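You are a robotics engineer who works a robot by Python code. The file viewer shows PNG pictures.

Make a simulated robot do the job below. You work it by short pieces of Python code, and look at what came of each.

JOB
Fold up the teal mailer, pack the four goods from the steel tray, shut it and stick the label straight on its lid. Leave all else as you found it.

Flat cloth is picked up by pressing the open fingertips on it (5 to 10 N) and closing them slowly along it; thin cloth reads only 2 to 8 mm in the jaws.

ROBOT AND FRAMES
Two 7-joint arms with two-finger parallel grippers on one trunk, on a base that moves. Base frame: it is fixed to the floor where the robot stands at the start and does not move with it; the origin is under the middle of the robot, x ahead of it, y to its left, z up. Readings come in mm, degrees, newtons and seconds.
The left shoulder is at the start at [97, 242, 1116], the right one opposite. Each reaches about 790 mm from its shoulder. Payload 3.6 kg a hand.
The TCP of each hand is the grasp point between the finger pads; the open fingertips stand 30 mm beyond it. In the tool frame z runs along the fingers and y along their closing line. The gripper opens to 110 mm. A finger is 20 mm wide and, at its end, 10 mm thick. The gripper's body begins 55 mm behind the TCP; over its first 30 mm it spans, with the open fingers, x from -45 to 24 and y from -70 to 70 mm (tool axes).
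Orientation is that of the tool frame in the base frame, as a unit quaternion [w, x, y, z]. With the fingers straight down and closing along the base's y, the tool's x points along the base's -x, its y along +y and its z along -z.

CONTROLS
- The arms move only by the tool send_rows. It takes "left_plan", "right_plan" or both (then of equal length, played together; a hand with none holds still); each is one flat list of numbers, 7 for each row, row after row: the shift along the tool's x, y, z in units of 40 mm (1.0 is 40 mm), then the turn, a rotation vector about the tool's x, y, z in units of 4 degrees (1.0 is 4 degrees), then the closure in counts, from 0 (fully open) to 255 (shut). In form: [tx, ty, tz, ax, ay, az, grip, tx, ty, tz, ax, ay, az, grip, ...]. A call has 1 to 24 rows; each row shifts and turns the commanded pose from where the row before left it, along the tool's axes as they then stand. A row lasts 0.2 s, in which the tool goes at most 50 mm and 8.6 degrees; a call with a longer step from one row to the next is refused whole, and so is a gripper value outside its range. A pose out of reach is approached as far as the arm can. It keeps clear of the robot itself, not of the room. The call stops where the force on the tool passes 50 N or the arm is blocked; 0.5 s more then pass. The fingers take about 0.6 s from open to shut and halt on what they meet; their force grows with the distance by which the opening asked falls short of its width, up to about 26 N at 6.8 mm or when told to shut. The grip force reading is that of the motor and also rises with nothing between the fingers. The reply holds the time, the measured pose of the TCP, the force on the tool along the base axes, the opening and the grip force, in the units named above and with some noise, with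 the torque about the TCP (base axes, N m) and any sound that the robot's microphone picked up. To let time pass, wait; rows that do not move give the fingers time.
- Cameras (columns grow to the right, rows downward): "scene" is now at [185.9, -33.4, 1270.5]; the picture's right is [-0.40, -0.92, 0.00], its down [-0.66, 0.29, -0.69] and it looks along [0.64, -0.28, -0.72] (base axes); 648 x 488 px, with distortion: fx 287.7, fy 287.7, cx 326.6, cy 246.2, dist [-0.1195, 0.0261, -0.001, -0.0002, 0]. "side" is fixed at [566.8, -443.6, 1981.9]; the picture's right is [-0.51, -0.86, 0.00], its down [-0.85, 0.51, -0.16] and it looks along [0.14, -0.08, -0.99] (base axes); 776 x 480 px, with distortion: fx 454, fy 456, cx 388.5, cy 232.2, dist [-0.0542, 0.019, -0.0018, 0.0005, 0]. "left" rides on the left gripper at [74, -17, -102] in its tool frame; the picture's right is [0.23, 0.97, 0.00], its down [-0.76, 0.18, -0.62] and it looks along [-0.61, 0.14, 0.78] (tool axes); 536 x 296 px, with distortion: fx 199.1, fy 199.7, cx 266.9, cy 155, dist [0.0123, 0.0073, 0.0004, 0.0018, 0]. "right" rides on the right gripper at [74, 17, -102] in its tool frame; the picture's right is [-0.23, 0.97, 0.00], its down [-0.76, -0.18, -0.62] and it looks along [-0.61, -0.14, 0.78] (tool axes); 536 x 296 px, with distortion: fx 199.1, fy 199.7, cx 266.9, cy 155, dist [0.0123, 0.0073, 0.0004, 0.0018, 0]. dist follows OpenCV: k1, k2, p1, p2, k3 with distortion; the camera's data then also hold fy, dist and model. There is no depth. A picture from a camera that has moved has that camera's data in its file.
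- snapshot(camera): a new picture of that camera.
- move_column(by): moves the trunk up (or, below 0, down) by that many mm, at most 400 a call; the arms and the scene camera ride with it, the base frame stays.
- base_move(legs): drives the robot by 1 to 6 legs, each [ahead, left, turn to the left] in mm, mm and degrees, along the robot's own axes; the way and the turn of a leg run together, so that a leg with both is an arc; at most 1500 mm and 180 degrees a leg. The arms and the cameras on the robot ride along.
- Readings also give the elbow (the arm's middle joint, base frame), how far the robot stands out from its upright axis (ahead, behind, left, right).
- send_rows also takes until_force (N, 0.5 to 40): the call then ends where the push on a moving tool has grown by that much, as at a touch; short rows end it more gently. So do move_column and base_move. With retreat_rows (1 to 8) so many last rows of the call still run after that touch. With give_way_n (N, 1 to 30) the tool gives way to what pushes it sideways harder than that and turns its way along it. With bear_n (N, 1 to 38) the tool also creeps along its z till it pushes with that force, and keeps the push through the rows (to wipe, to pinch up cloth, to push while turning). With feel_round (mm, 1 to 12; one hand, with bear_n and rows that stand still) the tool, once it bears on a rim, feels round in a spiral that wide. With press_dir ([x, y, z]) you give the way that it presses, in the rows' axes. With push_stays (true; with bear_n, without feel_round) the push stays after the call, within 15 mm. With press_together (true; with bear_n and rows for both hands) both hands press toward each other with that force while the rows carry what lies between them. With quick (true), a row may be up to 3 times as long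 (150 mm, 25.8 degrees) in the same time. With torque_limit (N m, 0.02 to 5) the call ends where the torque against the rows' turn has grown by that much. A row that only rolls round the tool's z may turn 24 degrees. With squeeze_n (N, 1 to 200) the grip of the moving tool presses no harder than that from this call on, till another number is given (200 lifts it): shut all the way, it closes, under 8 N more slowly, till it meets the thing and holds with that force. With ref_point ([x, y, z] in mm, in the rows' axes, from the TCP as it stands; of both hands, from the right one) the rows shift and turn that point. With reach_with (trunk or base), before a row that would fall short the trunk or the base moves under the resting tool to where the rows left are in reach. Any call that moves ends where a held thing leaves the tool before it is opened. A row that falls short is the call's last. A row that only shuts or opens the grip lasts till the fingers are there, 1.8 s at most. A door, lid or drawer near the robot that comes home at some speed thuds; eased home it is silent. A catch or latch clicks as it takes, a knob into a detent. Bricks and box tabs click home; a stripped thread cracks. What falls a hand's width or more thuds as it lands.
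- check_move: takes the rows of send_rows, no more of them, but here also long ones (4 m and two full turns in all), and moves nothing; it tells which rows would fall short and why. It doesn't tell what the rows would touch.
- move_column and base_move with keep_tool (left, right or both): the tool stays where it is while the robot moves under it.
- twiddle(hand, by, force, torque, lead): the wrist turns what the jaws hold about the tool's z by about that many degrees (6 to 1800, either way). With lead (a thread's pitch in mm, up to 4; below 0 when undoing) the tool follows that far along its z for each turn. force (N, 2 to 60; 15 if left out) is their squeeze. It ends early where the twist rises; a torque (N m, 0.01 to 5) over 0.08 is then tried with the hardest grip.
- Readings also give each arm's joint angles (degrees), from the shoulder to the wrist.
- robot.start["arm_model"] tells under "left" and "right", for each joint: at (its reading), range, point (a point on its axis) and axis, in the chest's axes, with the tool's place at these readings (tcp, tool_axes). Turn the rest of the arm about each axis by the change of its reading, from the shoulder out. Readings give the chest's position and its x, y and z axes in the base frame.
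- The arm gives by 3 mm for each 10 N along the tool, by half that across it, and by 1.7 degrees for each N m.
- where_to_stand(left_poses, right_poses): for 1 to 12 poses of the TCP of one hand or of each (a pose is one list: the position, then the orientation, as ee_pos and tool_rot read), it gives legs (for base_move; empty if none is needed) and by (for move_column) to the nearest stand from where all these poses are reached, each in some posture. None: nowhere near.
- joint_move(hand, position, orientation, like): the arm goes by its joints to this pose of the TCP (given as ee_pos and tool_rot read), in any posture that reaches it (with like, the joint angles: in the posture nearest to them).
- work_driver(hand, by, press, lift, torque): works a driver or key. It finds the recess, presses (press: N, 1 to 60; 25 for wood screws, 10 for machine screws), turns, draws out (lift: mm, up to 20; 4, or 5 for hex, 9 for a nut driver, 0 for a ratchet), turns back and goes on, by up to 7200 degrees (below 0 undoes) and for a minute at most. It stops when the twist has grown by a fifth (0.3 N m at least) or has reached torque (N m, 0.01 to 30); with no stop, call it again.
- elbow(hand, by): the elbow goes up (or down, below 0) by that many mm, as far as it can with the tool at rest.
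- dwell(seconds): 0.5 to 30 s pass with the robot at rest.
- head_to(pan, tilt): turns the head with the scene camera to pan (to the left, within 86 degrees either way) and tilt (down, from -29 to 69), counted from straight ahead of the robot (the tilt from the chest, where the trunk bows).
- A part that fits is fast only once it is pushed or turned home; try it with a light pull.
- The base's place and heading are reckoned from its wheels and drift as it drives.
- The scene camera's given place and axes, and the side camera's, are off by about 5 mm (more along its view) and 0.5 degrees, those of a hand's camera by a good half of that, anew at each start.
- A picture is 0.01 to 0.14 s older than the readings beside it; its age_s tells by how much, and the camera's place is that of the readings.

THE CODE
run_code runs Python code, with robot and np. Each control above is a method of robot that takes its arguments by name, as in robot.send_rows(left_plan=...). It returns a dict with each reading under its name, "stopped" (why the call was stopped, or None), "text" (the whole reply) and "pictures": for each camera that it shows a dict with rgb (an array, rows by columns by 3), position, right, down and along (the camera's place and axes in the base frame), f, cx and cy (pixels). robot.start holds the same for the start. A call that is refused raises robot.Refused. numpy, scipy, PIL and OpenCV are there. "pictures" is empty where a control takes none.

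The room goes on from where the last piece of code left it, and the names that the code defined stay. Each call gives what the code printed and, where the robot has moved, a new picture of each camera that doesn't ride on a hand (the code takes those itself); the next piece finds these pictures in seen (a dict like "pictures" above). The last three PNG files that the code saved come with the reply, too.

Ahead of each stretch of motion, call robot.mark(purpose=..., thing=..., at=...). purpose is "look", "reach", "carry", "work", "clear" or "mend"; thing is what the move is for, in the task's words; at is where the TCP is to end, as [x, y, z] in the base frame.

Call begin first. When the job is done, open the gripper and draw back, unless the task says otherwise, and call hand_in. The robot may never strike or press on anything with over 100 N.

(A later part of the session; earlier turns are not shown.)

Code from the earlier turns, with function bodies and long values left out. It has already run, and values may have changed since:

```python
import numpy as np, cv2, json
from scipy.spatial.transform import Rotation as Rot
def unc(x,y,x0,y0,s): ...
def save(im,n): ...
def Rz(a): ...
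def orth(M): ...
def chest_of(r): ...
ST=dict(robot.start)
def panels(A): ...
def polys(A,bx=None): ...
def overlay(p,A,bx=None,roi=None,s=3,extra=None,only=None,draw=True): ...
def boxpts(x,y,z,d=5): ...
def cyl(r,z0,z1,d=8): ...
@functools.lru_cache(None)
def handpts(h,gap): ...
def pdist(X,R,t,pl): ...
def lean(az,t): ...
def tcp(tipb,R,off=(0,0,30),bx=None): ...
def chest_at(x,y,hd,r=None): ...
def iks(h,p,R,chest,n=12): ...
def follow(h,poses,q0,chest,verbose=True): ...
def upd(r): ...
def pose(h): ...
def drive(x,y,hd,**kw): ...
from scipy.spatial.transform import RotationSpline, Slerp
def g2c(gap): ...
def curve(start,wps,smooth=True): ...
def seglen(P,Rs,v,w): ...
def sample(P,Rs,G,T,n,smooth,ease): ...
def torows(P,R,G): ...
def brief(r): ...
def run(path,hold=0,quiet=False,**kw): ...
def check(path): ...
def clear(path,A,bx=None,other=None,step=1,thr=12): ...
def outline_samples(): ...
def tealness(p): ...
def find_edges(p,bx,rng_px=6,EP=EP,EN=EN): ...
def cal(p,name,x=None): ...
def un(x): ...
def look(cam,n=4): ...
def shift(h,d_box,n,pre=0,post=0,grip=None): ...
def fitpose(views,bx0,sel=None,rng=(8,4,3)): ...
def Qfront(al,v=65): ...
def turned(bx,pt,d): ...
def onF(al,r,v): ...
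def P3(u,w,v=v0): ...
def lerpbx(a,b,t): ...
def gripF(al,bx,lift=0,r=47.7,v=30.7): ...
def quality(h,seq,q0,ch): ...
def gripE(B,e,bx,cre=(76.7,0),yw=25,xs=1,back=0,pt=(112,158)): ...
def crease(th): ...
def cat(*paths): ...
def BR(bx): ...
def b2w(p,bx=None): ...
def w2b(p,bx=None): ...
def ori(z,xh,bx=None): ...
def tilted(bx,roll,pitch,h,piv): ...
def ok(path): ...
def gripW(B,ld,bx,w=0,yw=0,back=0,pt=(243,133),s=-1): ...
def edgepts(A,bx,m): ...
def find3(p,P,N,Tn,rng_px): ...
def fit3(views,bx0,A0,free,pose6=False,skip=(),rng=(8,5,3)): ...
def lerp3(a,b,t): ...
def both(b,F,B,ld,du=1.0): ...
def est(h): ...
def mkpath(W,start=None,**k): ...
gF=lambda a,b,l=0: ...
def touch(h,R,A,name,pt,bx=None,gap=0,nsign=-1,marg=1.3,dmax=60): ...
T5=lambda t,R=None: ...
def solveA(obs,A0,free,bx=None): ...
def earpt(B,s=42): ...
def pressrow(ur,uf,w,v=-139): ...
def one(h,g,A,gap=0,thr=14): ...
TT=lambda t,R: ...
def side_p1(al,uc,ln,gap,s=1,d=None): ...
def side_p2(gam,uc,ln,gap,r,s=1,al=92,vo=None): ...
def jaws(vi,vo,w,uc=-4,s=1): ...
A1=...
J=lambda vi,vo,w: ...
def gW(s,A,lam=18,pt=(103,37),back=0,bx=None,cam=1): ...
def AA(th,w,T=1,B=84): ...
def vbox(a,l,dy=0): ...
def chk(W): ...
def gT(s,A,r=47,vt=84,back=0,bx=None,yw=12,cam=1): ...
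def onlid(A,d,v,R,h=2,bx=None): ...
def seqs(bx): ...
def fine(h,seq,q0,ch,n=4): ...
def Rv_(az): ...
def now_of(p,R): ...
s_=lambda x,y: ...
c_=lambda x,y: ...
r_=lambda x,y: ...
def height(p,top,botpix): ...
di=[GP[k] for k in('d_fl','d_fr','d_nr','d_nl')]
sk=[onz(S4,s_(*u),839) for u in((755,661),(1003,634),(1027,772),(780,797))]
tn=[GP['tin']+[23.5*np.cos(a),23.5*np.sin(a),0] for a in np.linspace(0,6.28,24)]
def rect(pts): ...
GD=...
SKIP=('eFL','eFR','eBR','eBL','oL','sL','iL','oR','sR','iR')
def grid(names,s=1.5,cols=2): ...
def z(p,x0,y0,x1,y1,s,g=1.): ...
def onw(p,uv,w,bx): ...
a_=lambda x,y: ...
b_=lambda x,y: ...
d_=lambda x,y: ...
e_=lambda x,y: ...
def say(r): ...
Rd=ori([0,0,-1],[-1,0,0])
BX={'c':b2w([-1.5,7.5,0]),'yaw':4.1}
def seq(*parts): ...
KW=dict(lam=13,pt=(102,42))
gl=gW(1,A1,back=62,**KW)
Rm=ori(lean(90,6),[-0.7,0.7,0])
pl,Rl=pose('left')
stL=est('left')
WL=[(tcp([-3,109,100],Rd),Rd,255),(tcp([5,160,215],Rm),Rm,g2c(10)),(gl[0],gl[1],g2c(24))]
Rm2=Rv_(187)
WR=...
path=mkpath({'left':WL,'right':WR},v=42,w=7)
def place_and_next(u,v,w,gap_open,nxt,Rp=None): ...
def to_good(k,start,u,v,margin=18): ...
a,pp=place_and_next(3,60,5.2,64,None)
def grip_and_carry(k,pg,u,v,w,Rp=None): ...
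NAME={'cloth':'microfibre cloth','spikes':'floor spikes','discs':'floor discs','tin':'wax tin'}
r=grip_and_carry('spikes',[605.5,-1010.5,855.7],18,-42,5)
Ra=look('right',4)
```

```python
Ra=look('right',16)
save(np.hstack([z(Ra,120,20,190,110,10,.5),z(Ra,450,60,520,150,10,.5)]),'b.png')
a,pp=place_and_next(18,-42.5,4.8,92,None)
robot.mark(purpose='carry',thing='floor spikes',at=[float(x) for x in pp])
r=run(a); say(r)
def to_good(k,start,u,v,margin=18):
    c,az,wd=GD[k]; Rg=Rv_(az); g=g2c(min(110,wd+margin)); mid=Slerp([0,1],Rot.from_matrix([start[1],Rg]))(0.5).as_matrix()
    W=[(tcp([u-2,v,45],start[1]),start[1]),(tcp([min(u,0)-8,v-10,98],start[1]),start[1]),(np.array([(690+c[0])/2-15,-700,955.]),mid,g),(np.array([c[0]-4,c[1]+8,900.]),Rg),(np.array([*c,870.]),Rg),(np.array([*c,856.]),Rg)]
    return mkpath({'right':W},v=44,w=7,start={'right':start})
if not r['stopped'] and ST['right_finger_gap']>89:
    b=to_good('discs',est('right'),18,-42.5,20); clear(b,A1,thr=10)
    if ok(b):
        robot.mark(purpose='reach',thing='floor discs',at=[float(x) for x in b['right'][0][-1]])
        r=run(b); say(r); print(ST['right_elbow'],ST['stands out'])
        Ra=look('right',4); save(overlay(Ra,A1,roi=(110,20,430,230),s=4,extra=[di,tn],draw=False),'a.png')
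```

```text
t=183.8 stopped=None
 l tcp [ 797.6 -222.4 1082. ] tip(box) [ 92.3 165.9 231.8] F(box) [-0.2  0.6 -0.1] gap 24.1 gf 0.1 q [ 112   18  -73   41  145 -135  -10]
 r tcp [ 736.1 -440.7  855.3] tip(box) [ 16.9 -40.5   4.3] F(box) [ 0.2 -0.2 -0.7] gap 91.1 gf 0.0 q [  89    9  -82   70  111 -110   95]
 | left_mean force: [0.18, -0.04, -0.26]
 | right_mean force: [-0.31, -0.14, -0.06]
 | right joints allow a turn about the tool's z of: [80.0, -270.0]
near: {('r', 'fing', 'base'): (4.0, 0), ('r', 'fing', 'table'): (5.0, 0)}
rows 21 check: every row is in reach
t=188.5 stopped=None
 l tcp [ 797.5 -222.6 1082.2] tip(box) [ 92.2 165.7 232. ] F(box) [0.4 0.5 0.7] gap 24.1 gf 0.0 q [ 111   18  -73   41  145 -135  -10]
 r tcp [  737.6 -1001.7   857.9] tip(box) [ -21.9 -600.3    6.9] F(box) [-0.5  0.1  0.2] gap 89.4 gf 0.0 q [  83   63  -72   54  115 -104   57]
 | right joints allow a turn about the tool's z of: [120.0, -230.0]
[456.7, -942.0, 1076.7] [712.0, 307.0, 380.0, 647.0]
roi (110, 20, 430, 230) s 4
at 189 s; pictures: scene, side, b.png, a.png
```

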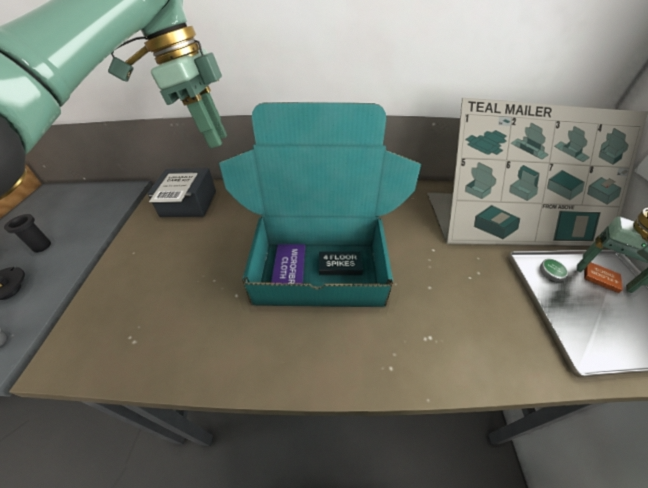

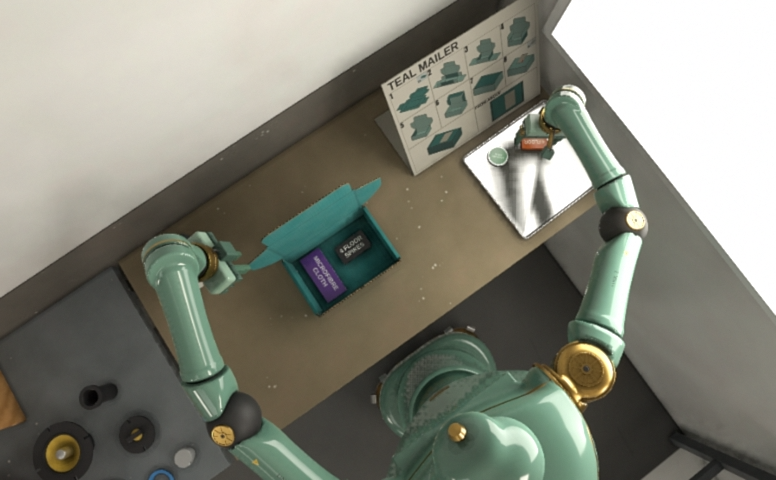

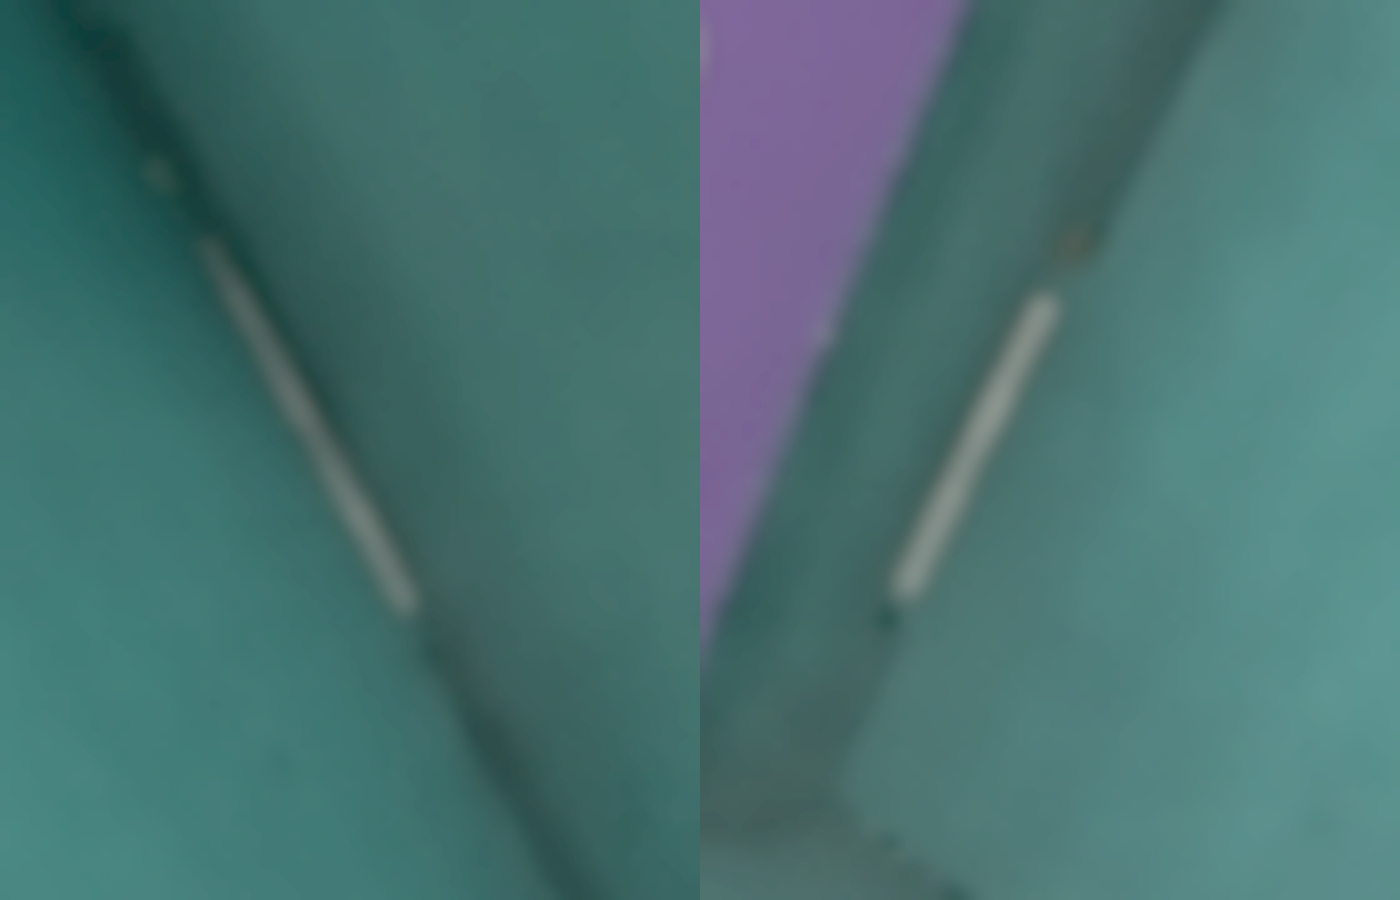

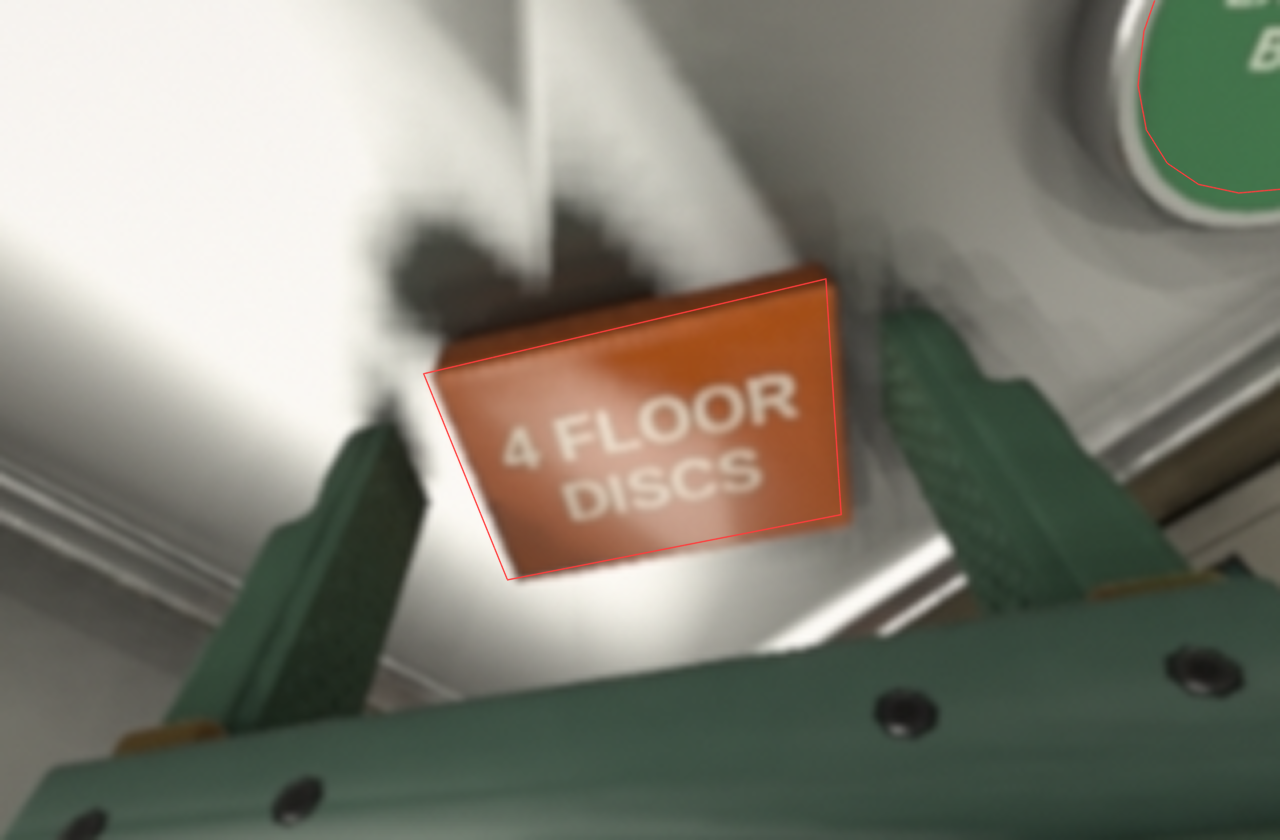

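```python
r=grip_and_carry('discs',[740,-999,855.8],-36,-48,5)
Ra=look('right',4); save(overlay(Ra,A1,BX,roi=(0,0,536,230),s=3),'a.png')
```

```text
gap 69.2 25.1 [739.6, -1000.3, 856.6]
near: {('r', 'fing', 'table'): (5.1, 0)}
rows 19 check: every row is in reach
t=193.8 stopped=None
 l tcp [ 797.  -222.2 1082.5] tip(box) [ 91.8 166.2 232.3] F(box) [-0.1  0.1 -0.6] gap 24.1 gf 0.1 q [ 111   18  -73   41  145 -135  -10]
 r tcp [ 687.2 -449.5  870.3] tip(box) [-32.3 -45.9  19.3] F(box) [1.2 0.5 4.5] gap 69.2 gf 25.0 q [  90   15  -83   86  114 -113  108]
 | right joints allow a turn about the tool's z of: [100.0, -300.0]
roi (0, 0, 536, 230) s 3
at 194 s; pictures: scene, side, a.png
```

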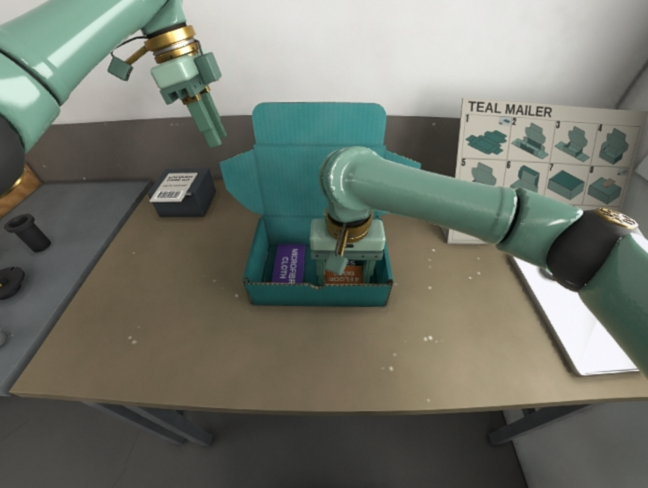

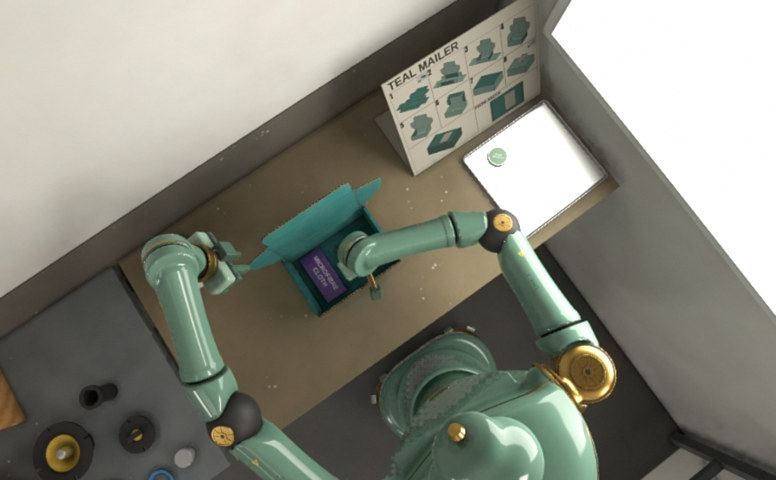

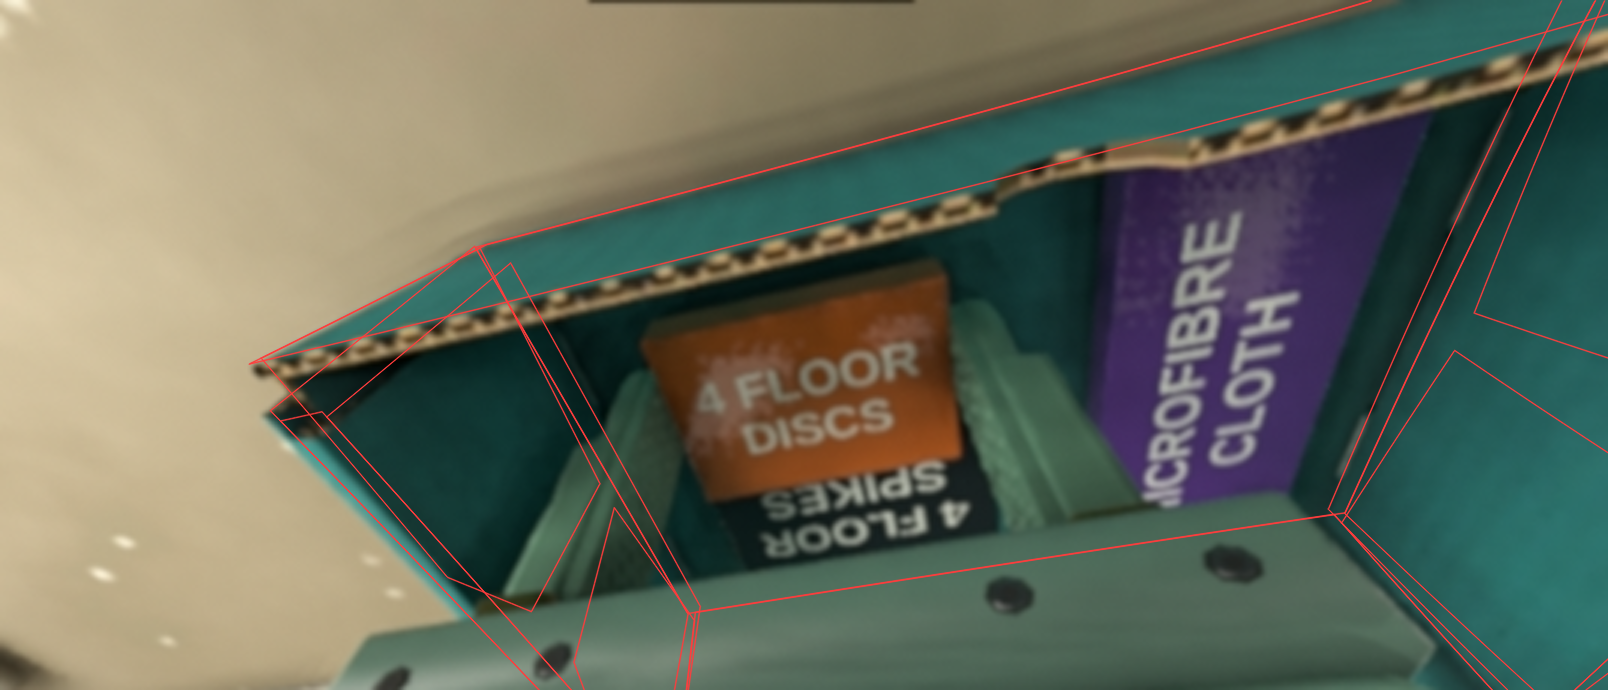

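```python
pp=tcp([-39.5,-46.5,5.8],Rd)
a=seq(({'right':[(tcp([-39.5,-46.5,18.5],Rd),Rd),(pp,Rd)]},dict(n=3,ease=False)))
robot.mark(purpose='carry',thing='floor discs',at=[float(x) for x in pp])
r=run(a); say(r)
Ra=look('right',4); save(overlay(Ra,A1,BX,roi=(100,0,436,230),s=4,draw=False),'a.png')
```

```text
t=194.9 stopped=None
 l tcp [ 797.2 -222.3 1082.3] tip(box) [ 91.9 166.1 232.1] F(box) [ 0.4 -0.1  0.4] gap 24.1 gf 0.0 q [ 111   18  -73   41  145 -135  -10]
 r tcp [ 680.  -451.4  855.1] tip(box) [-40.3 -47.2   4.1] F(box) [ 0.5 -0.7  0.6] gap 69.2 gf 25.2 q [  88   16  -84   87  113 -112  107]
 | right joints allow a turn about the tool's z of: [70.0, -300.0]
roi (100, 0, 436, 230) s 4
at 195 s; pictures: scene, side, a.png
```

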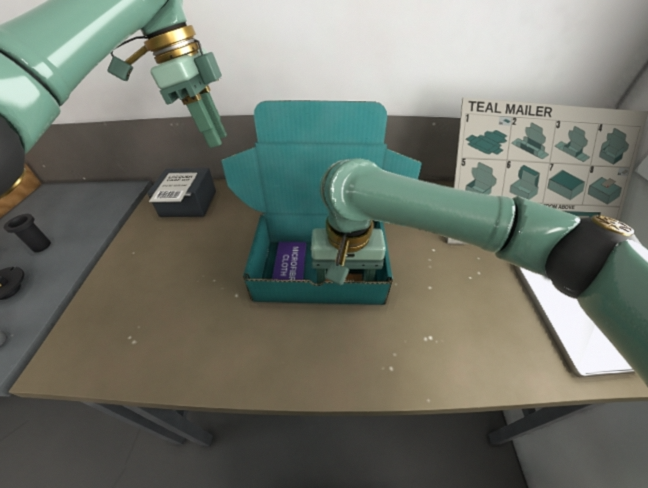

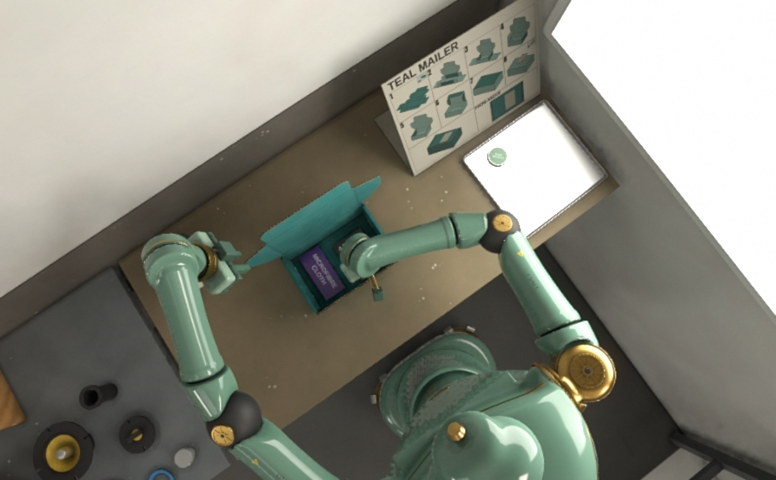

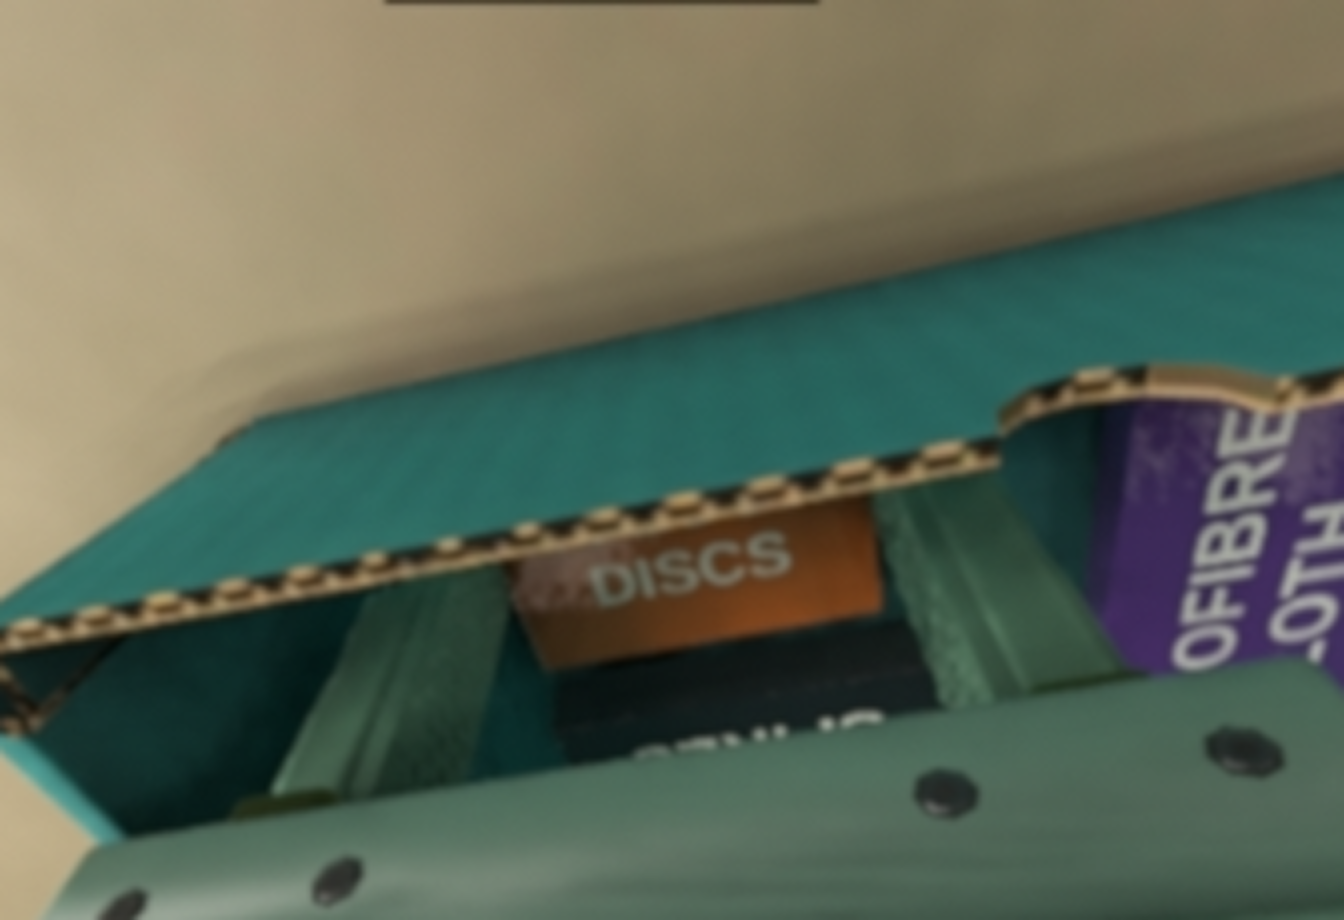

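```python
Sa=look('side',6); Ca=look('scene',6); La=look('left',6); Ra=look('right',6)
A1['F']=86
A3,bx3=fit3([Sa,Ca,La],{'c':BX['c']+[6,0,0],'yaw':BX['yaw']},A1,[],skip=SKIP)
save(overlay(Ca,A1,bx3,s=5),'a.png'); save(overlay(La,A1,bx3,roi=(100,0,330,200),s=6),'b.png'); save(overlay(Ra,A1,bx3,roi=(60,0,536,230),s=3),'c.png')
print('tip',w2b(pose('right')[0],bx3))
f_=lambda x,y:unc(x,y,100,0,4)
print('discs rear',onw(Ra,f_(550,670),13,bx3),onw(Ra,f_(885,610),13,bx3),'spikes top front',onw(Ra,f_(560,735),18,bx3),onw(Ra,f_(915,662),18,bx3))
```

```text
fit c [ 719.6 -400.9  821. ] yaw 2.7 [-2.9  0.5 -1.4] {} [57, 67, 27] res 0.49
roi (205, 85, 436, 321) s 5
roi (100, 0, 330, 200) s 6
roi (60, 0, 536, 230) s 3
tip [-41.9 -48.6  34.1]
discs rear [-13.8 -81.3  13. ] [-15.2 -11.7  13. ] spikes top front [  0.5 -82.8  18. ] [-4.9 -7.3 18. ]
at 195 s; pictures: a.png, b.png, c.png
```

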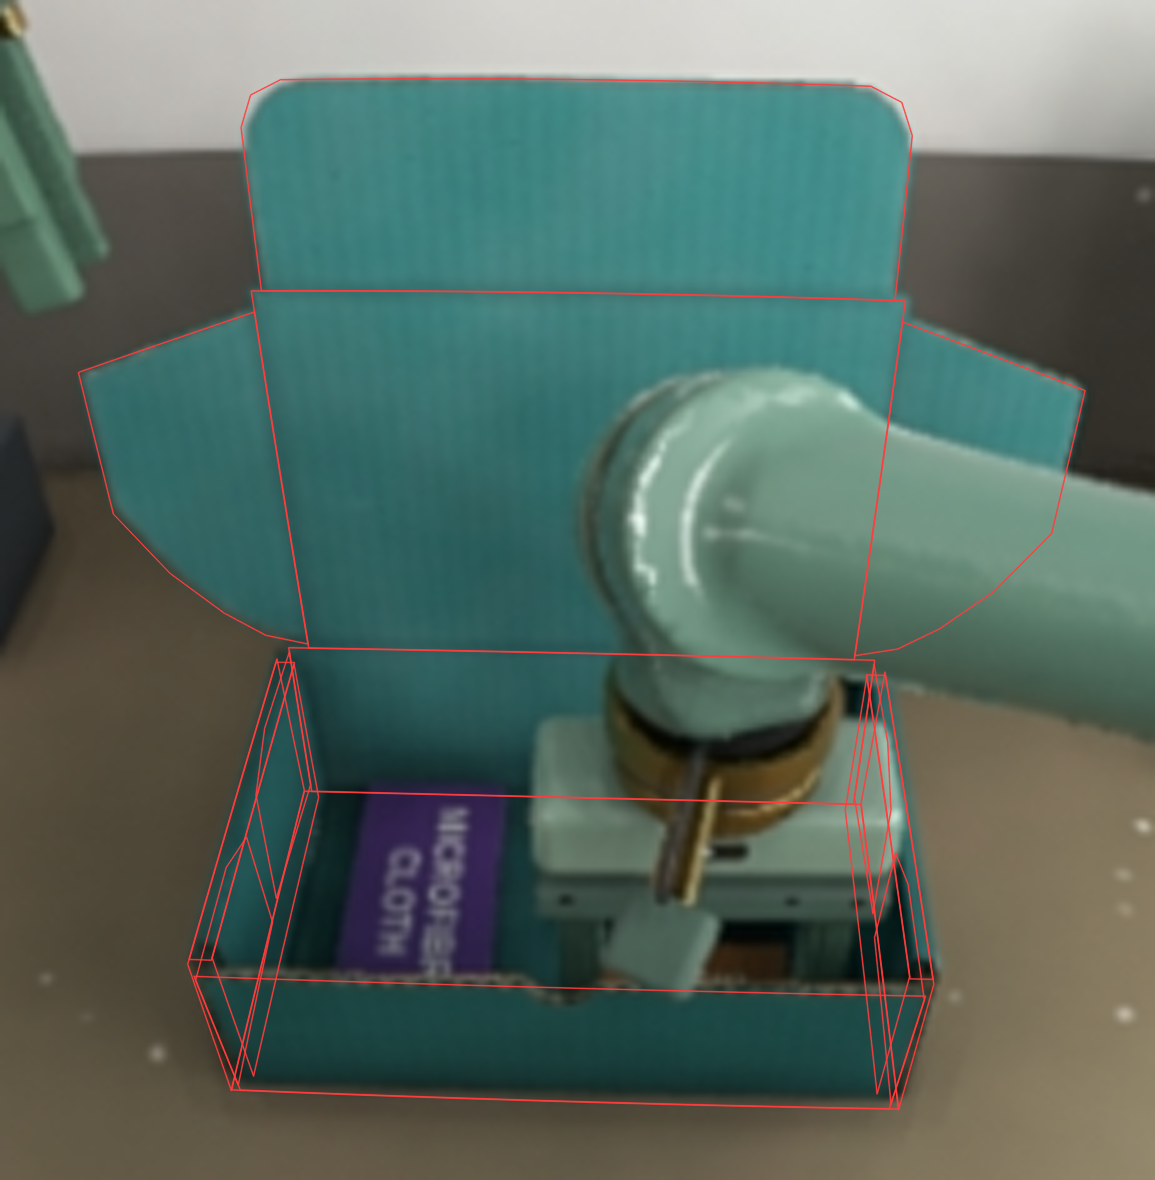

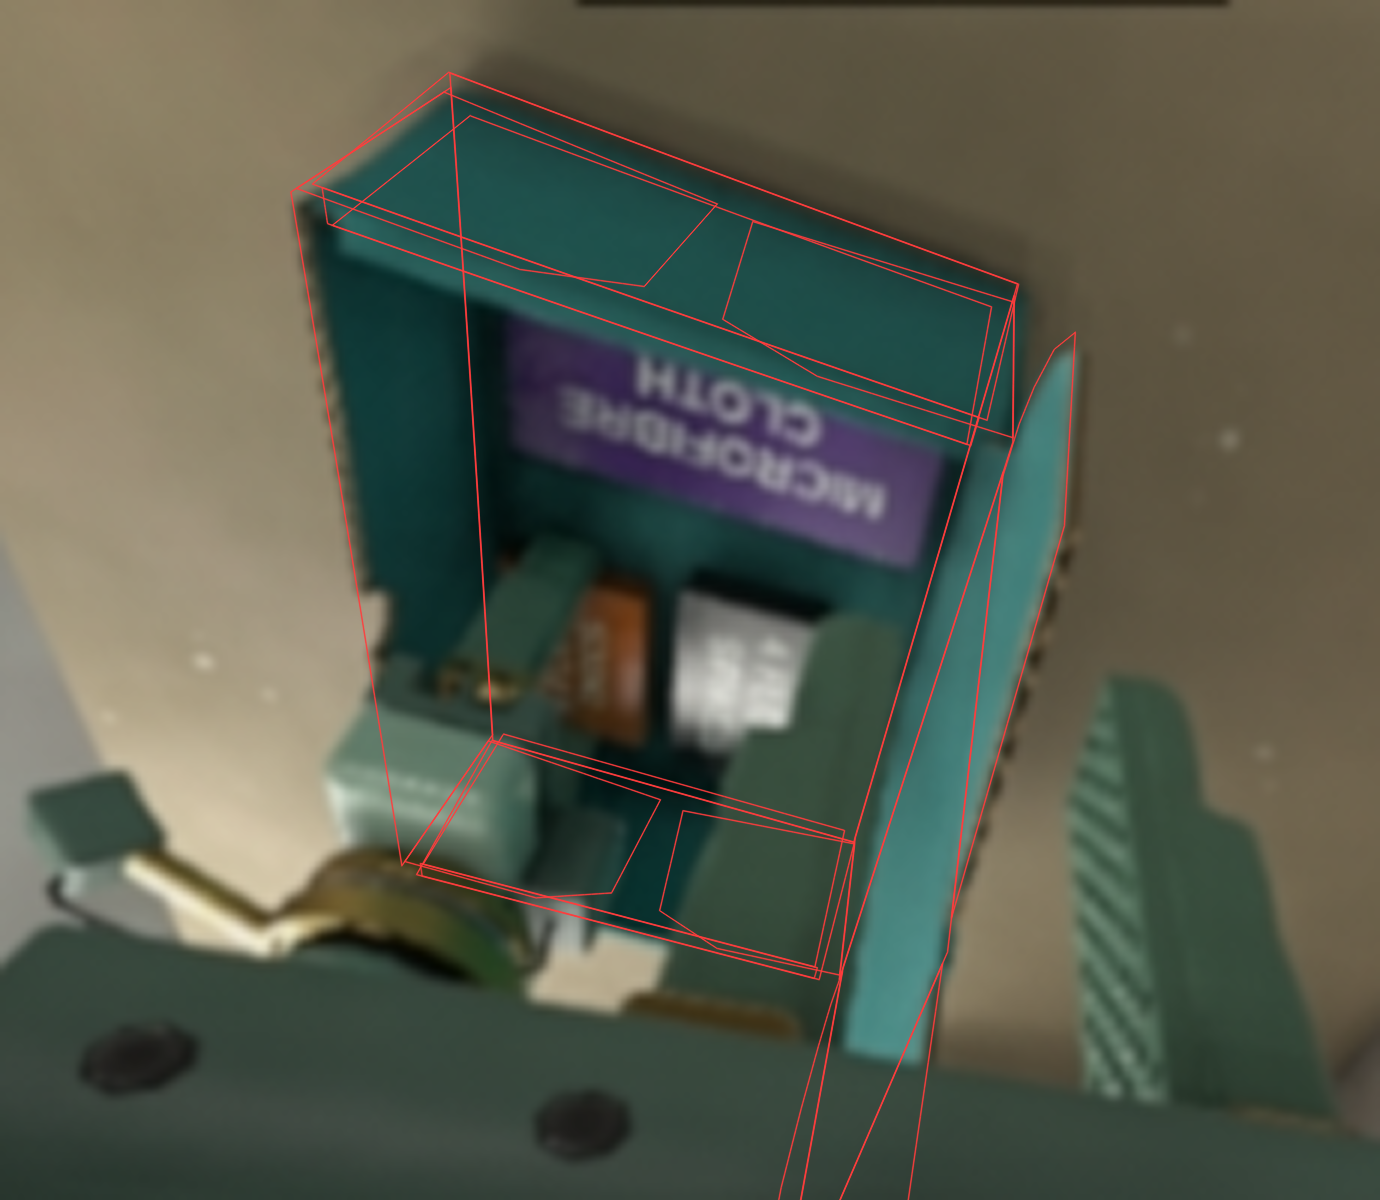

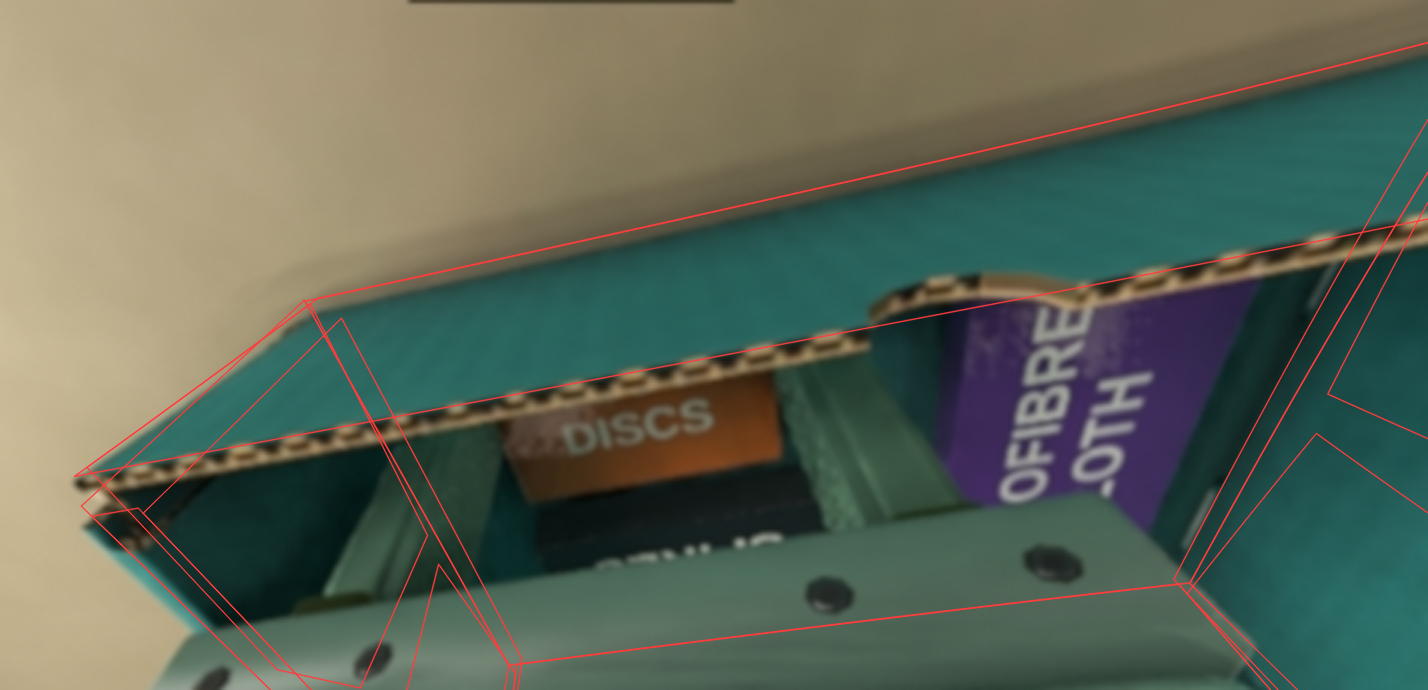

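```python
BX={'c':np.array([721.3,-403.,821.]),'yaw':3.1}
pr,Rr=pose('right'); pp=pr+Rz(BX['yaw'])@np.array([6.,0,0.8])
a=seq(({'right':[(pp,Rr)]},dict(n=1)),({'right':[(pp,Rr,g2c(77))]},dict(n=1)),({'right':[(pp,Rr)]},dict(n=2)))
robot.mark(purpose='carry',thing='floor discs',at=[float(x) for x in pp])
r=run(a); say(r)
GD['tin']=(np.array([751.3,-889.]),184.,54)
if not r['stopped'] and ST['right_finger_gap']>74:
    t=w2b(pose('right')[0]); b=to_good('tin',est('right'),t[0]+2,t[1],22); clear(b,A1,thr=10)
    if ok(b):
        robot.mark(purpose='reach',thing='wax tin',at=[float(x) for x in b['right'][0][-1]])
        r=run(b); say(r)
        Ra=look('right',4); save(overlay(Ra,A1,roi=(110,20,430,230),s=4,extra=[tn],draw=False),'a.png')
        Sa=look('side',8); Ca=look('scene',8); La=look('left',8)
        A3,bx3=fit3([Sa,Ca,La],BX,A1,[],skip=SKIP)
        save(overlay(Ca,A1,bx3,s=5),'b.png'); save(overlay(La,A1,bx3,roi=(100,0,330,200),s=6),'c.png')
```

```text
t=195.9 stopped=None
 l tcp [ 797.6 -222.4 1082.1] tip(box) [ 84.6 169.4 231.9] F(box) [-0.2  0.  -0.3] gap 24.1 gf 0.1 q [ 111   18  -73   41  145 -135  -10]
 r tcp [ 686.  -451.4  856.4] tip(box) [-38.3 -46.4   5.4] F(box) [-0.6  0.2  0.2] gap 77.3 gf 0.1 q [  88   15  -84   85  113 -112  106]
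 | left_mean force: [0.17, -0.17, -0.11]
 | right_mean force: [-0.1, 0.06, 0.33]
 | right joints allow a turn about the tool's z of: [70.0, -300.0]
near: {('r', 'fing', 'base'): (5.1, 0), ('r', 'fing', 'table'): (6.0, 18)}
rows 18 check: every row is in reach
t=200.0 stopped=None
 l tcp [ 797.5 -222.5 1082.2] tip(box) [ 84.5 169.3 232. ] F(box) [ 0.5 -0.1 -0.3] gap 24.1 gf 0.1 q [ 111   18  -73   41  145 -135  -10]
 r tcp [ 750.  -889.6  854.9] tip(box) [   2.3 -487.3    3.9] F(box) [ 0.7 -0.2 -0.3] gap 76.1 gf 0.2 q [  78   60  -66   72  113 -108   45]
 | right joints allow a turn about the tool's z of: [130.0, -220.0]
roi (110, 20, 430, 230) s 4
fit c [ 720.2 -401.1  821. ] yaw 2.8 [-1.1  1.9 -0.3] {} [61, 71, 38] res 0.52
roi (205, 85, 436, 321) s 5
roi (100, 0, 330, 200) s 6
at 200 s; pictures: scene, side, a.png, b.png, c.png
```

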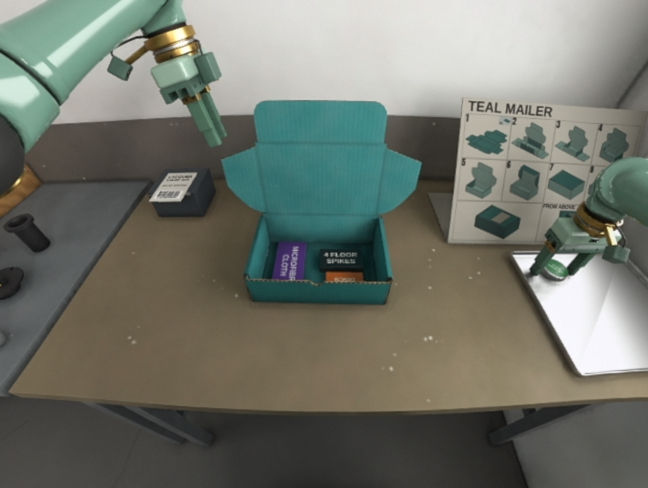

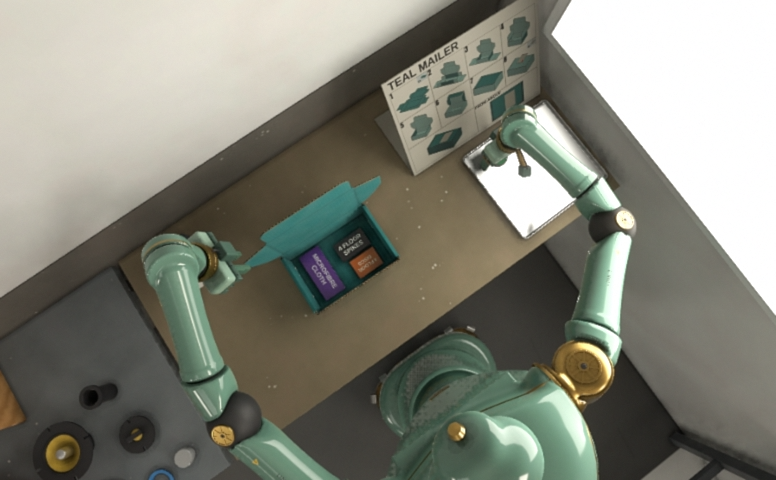

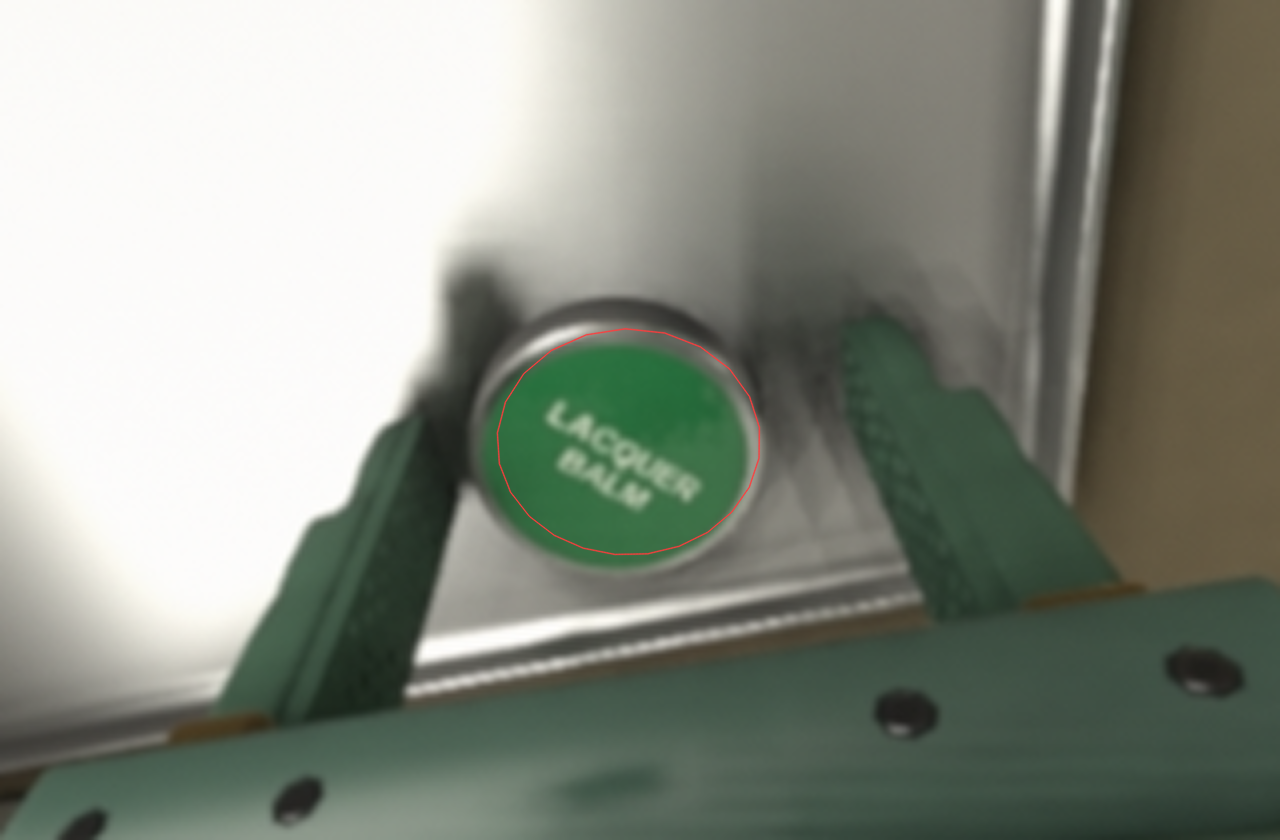

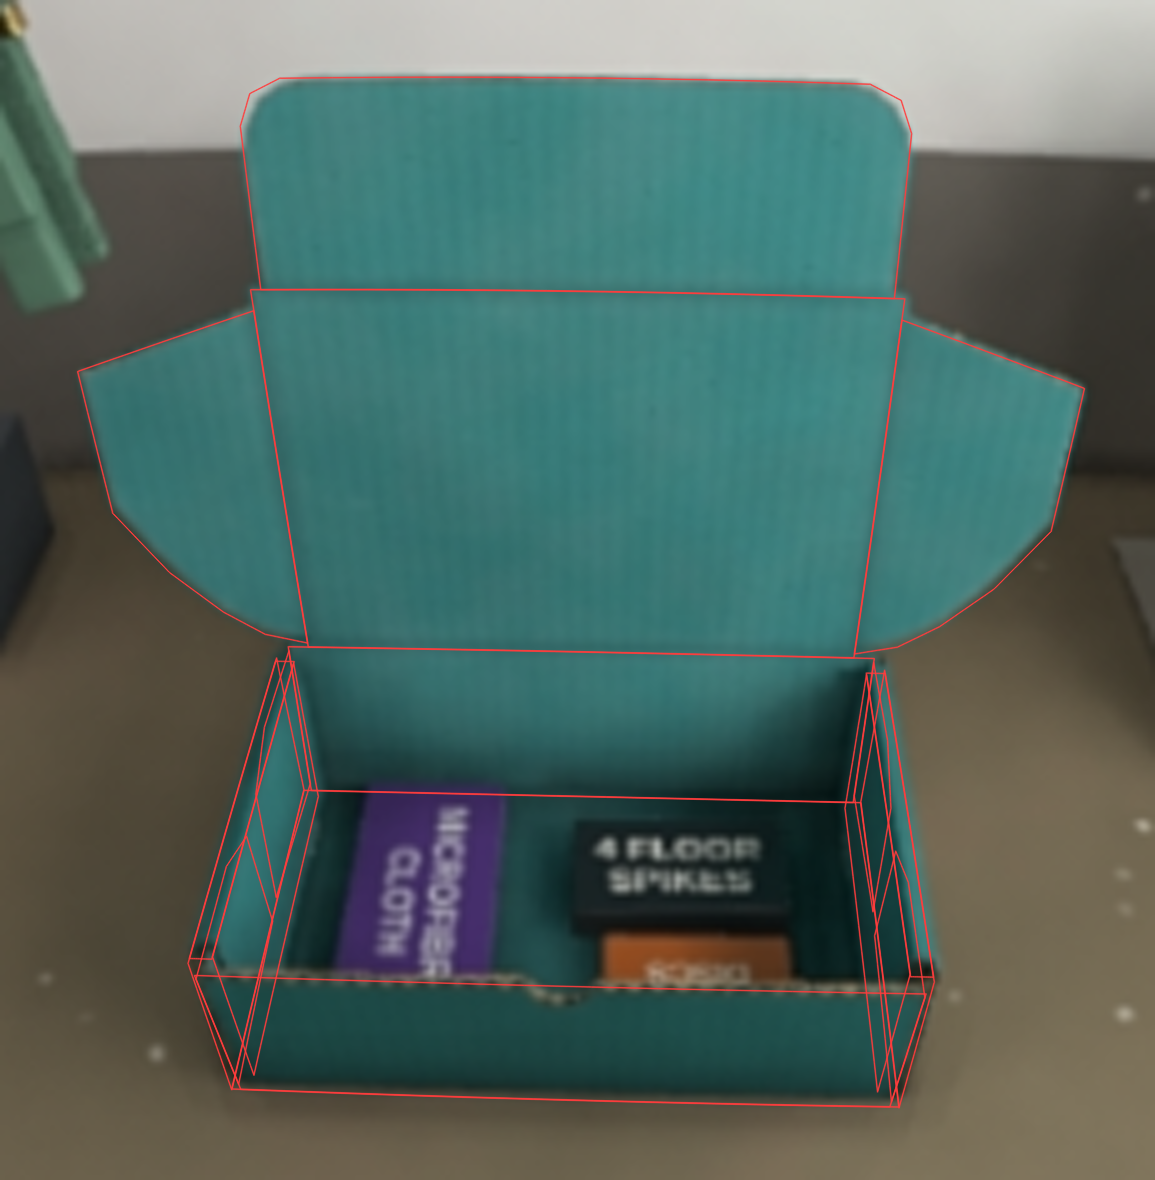

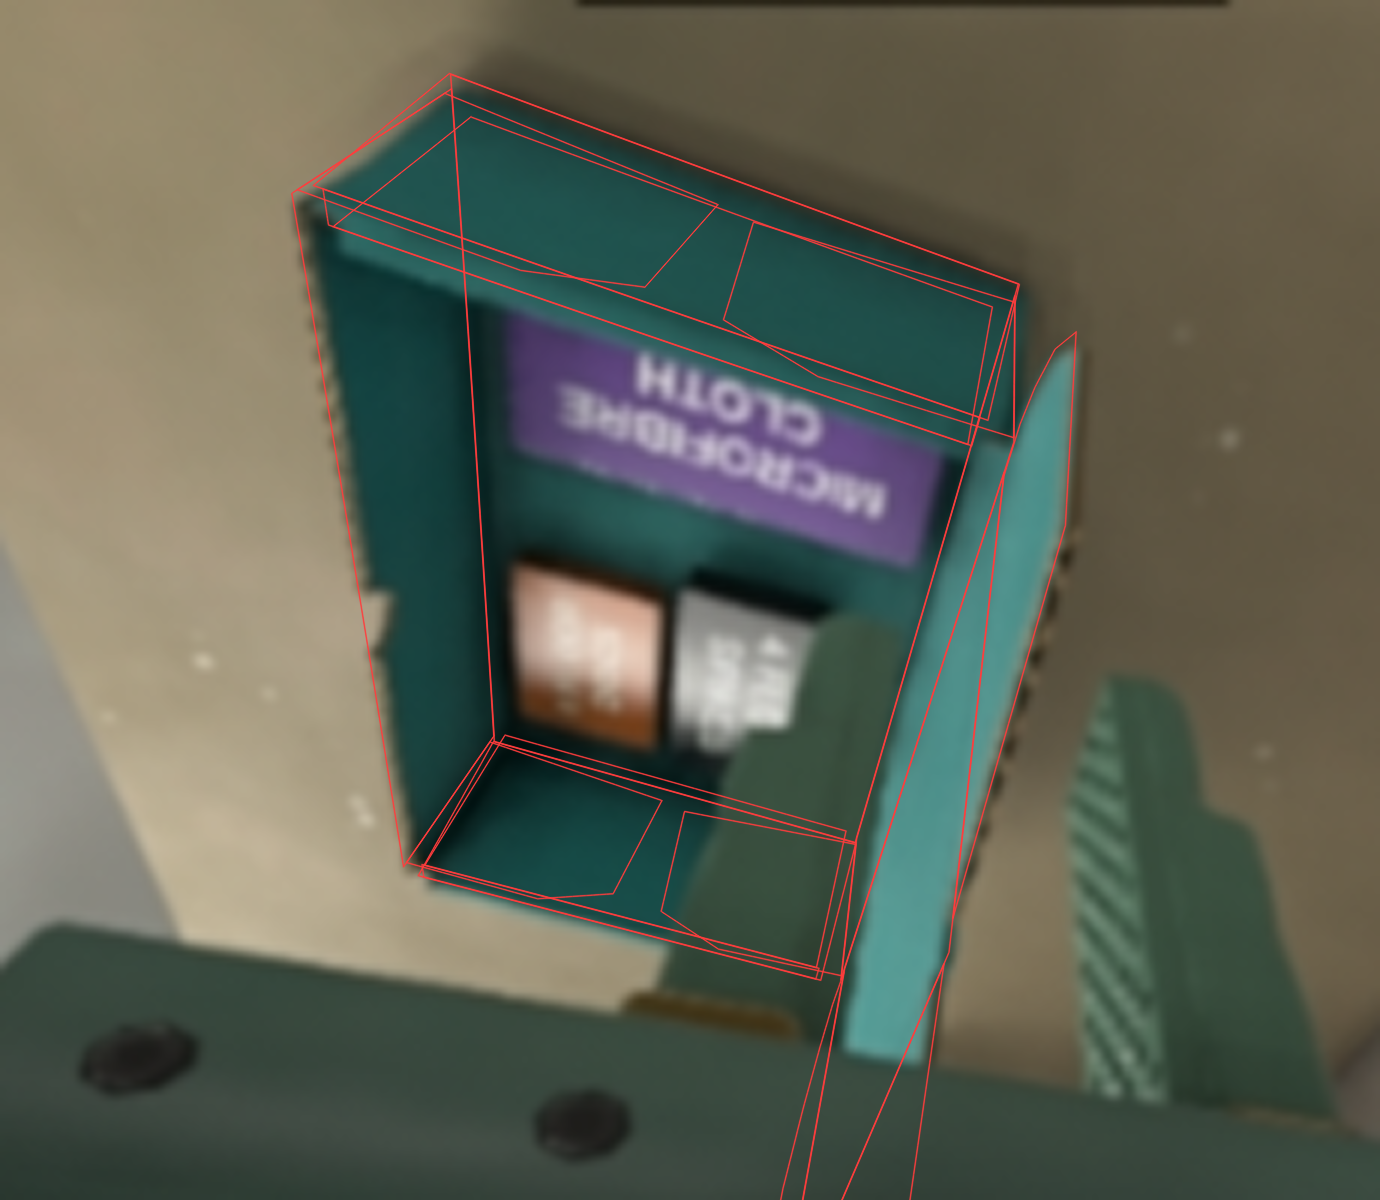

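```python
BX={'c':np.array([721.,-402.5,821.]),'yaw':3.1}
Rd=ori([0,0,-1],[-1,0,0]); NAME['tin']='balm tin'; GD['tin']=(np.array([752.5,-891.5]),184.,53)
r=grip_and_carry('tin',[752.3,-891.5,855.5],8,58,15)
Ra=look('right',4); save(overlay(Ra,A1,BX,roi=(0,0,536,230),s=3),'a.png')
```

```text
gap 52.4 20.6 [752.7, -890.6, 854.6]
near: {('r', 'fing', 'table'): (4.6, 0), 'hands': (58.8, 17)}
rows 19 check: every row is in reach
t=205.3 stopped=None
 l tcp [ 797.5 -222.3 1082.2] tip(box) [ 84.8 169.  232. ] F(box) [-0.5  1.   0.3] gap 24.1 gf 0.0 q [ 111   18  -73   41  145 -135  -10]
 r tcp [ 724.4 -343.7  875.4] tip(box) [ 6.8 58.4 24.4] F(box) [-0.8  0.2 -0.5] gap 52.4 gf 20.4 q [  92   -9  -83   50  112 -109   95]
 | right joints allow a turn about the tool's z of: [80.0, -270.0]
roi (0, 0, 536, 230) s 3
at 205 s; pictures: scene, side, a.png
```

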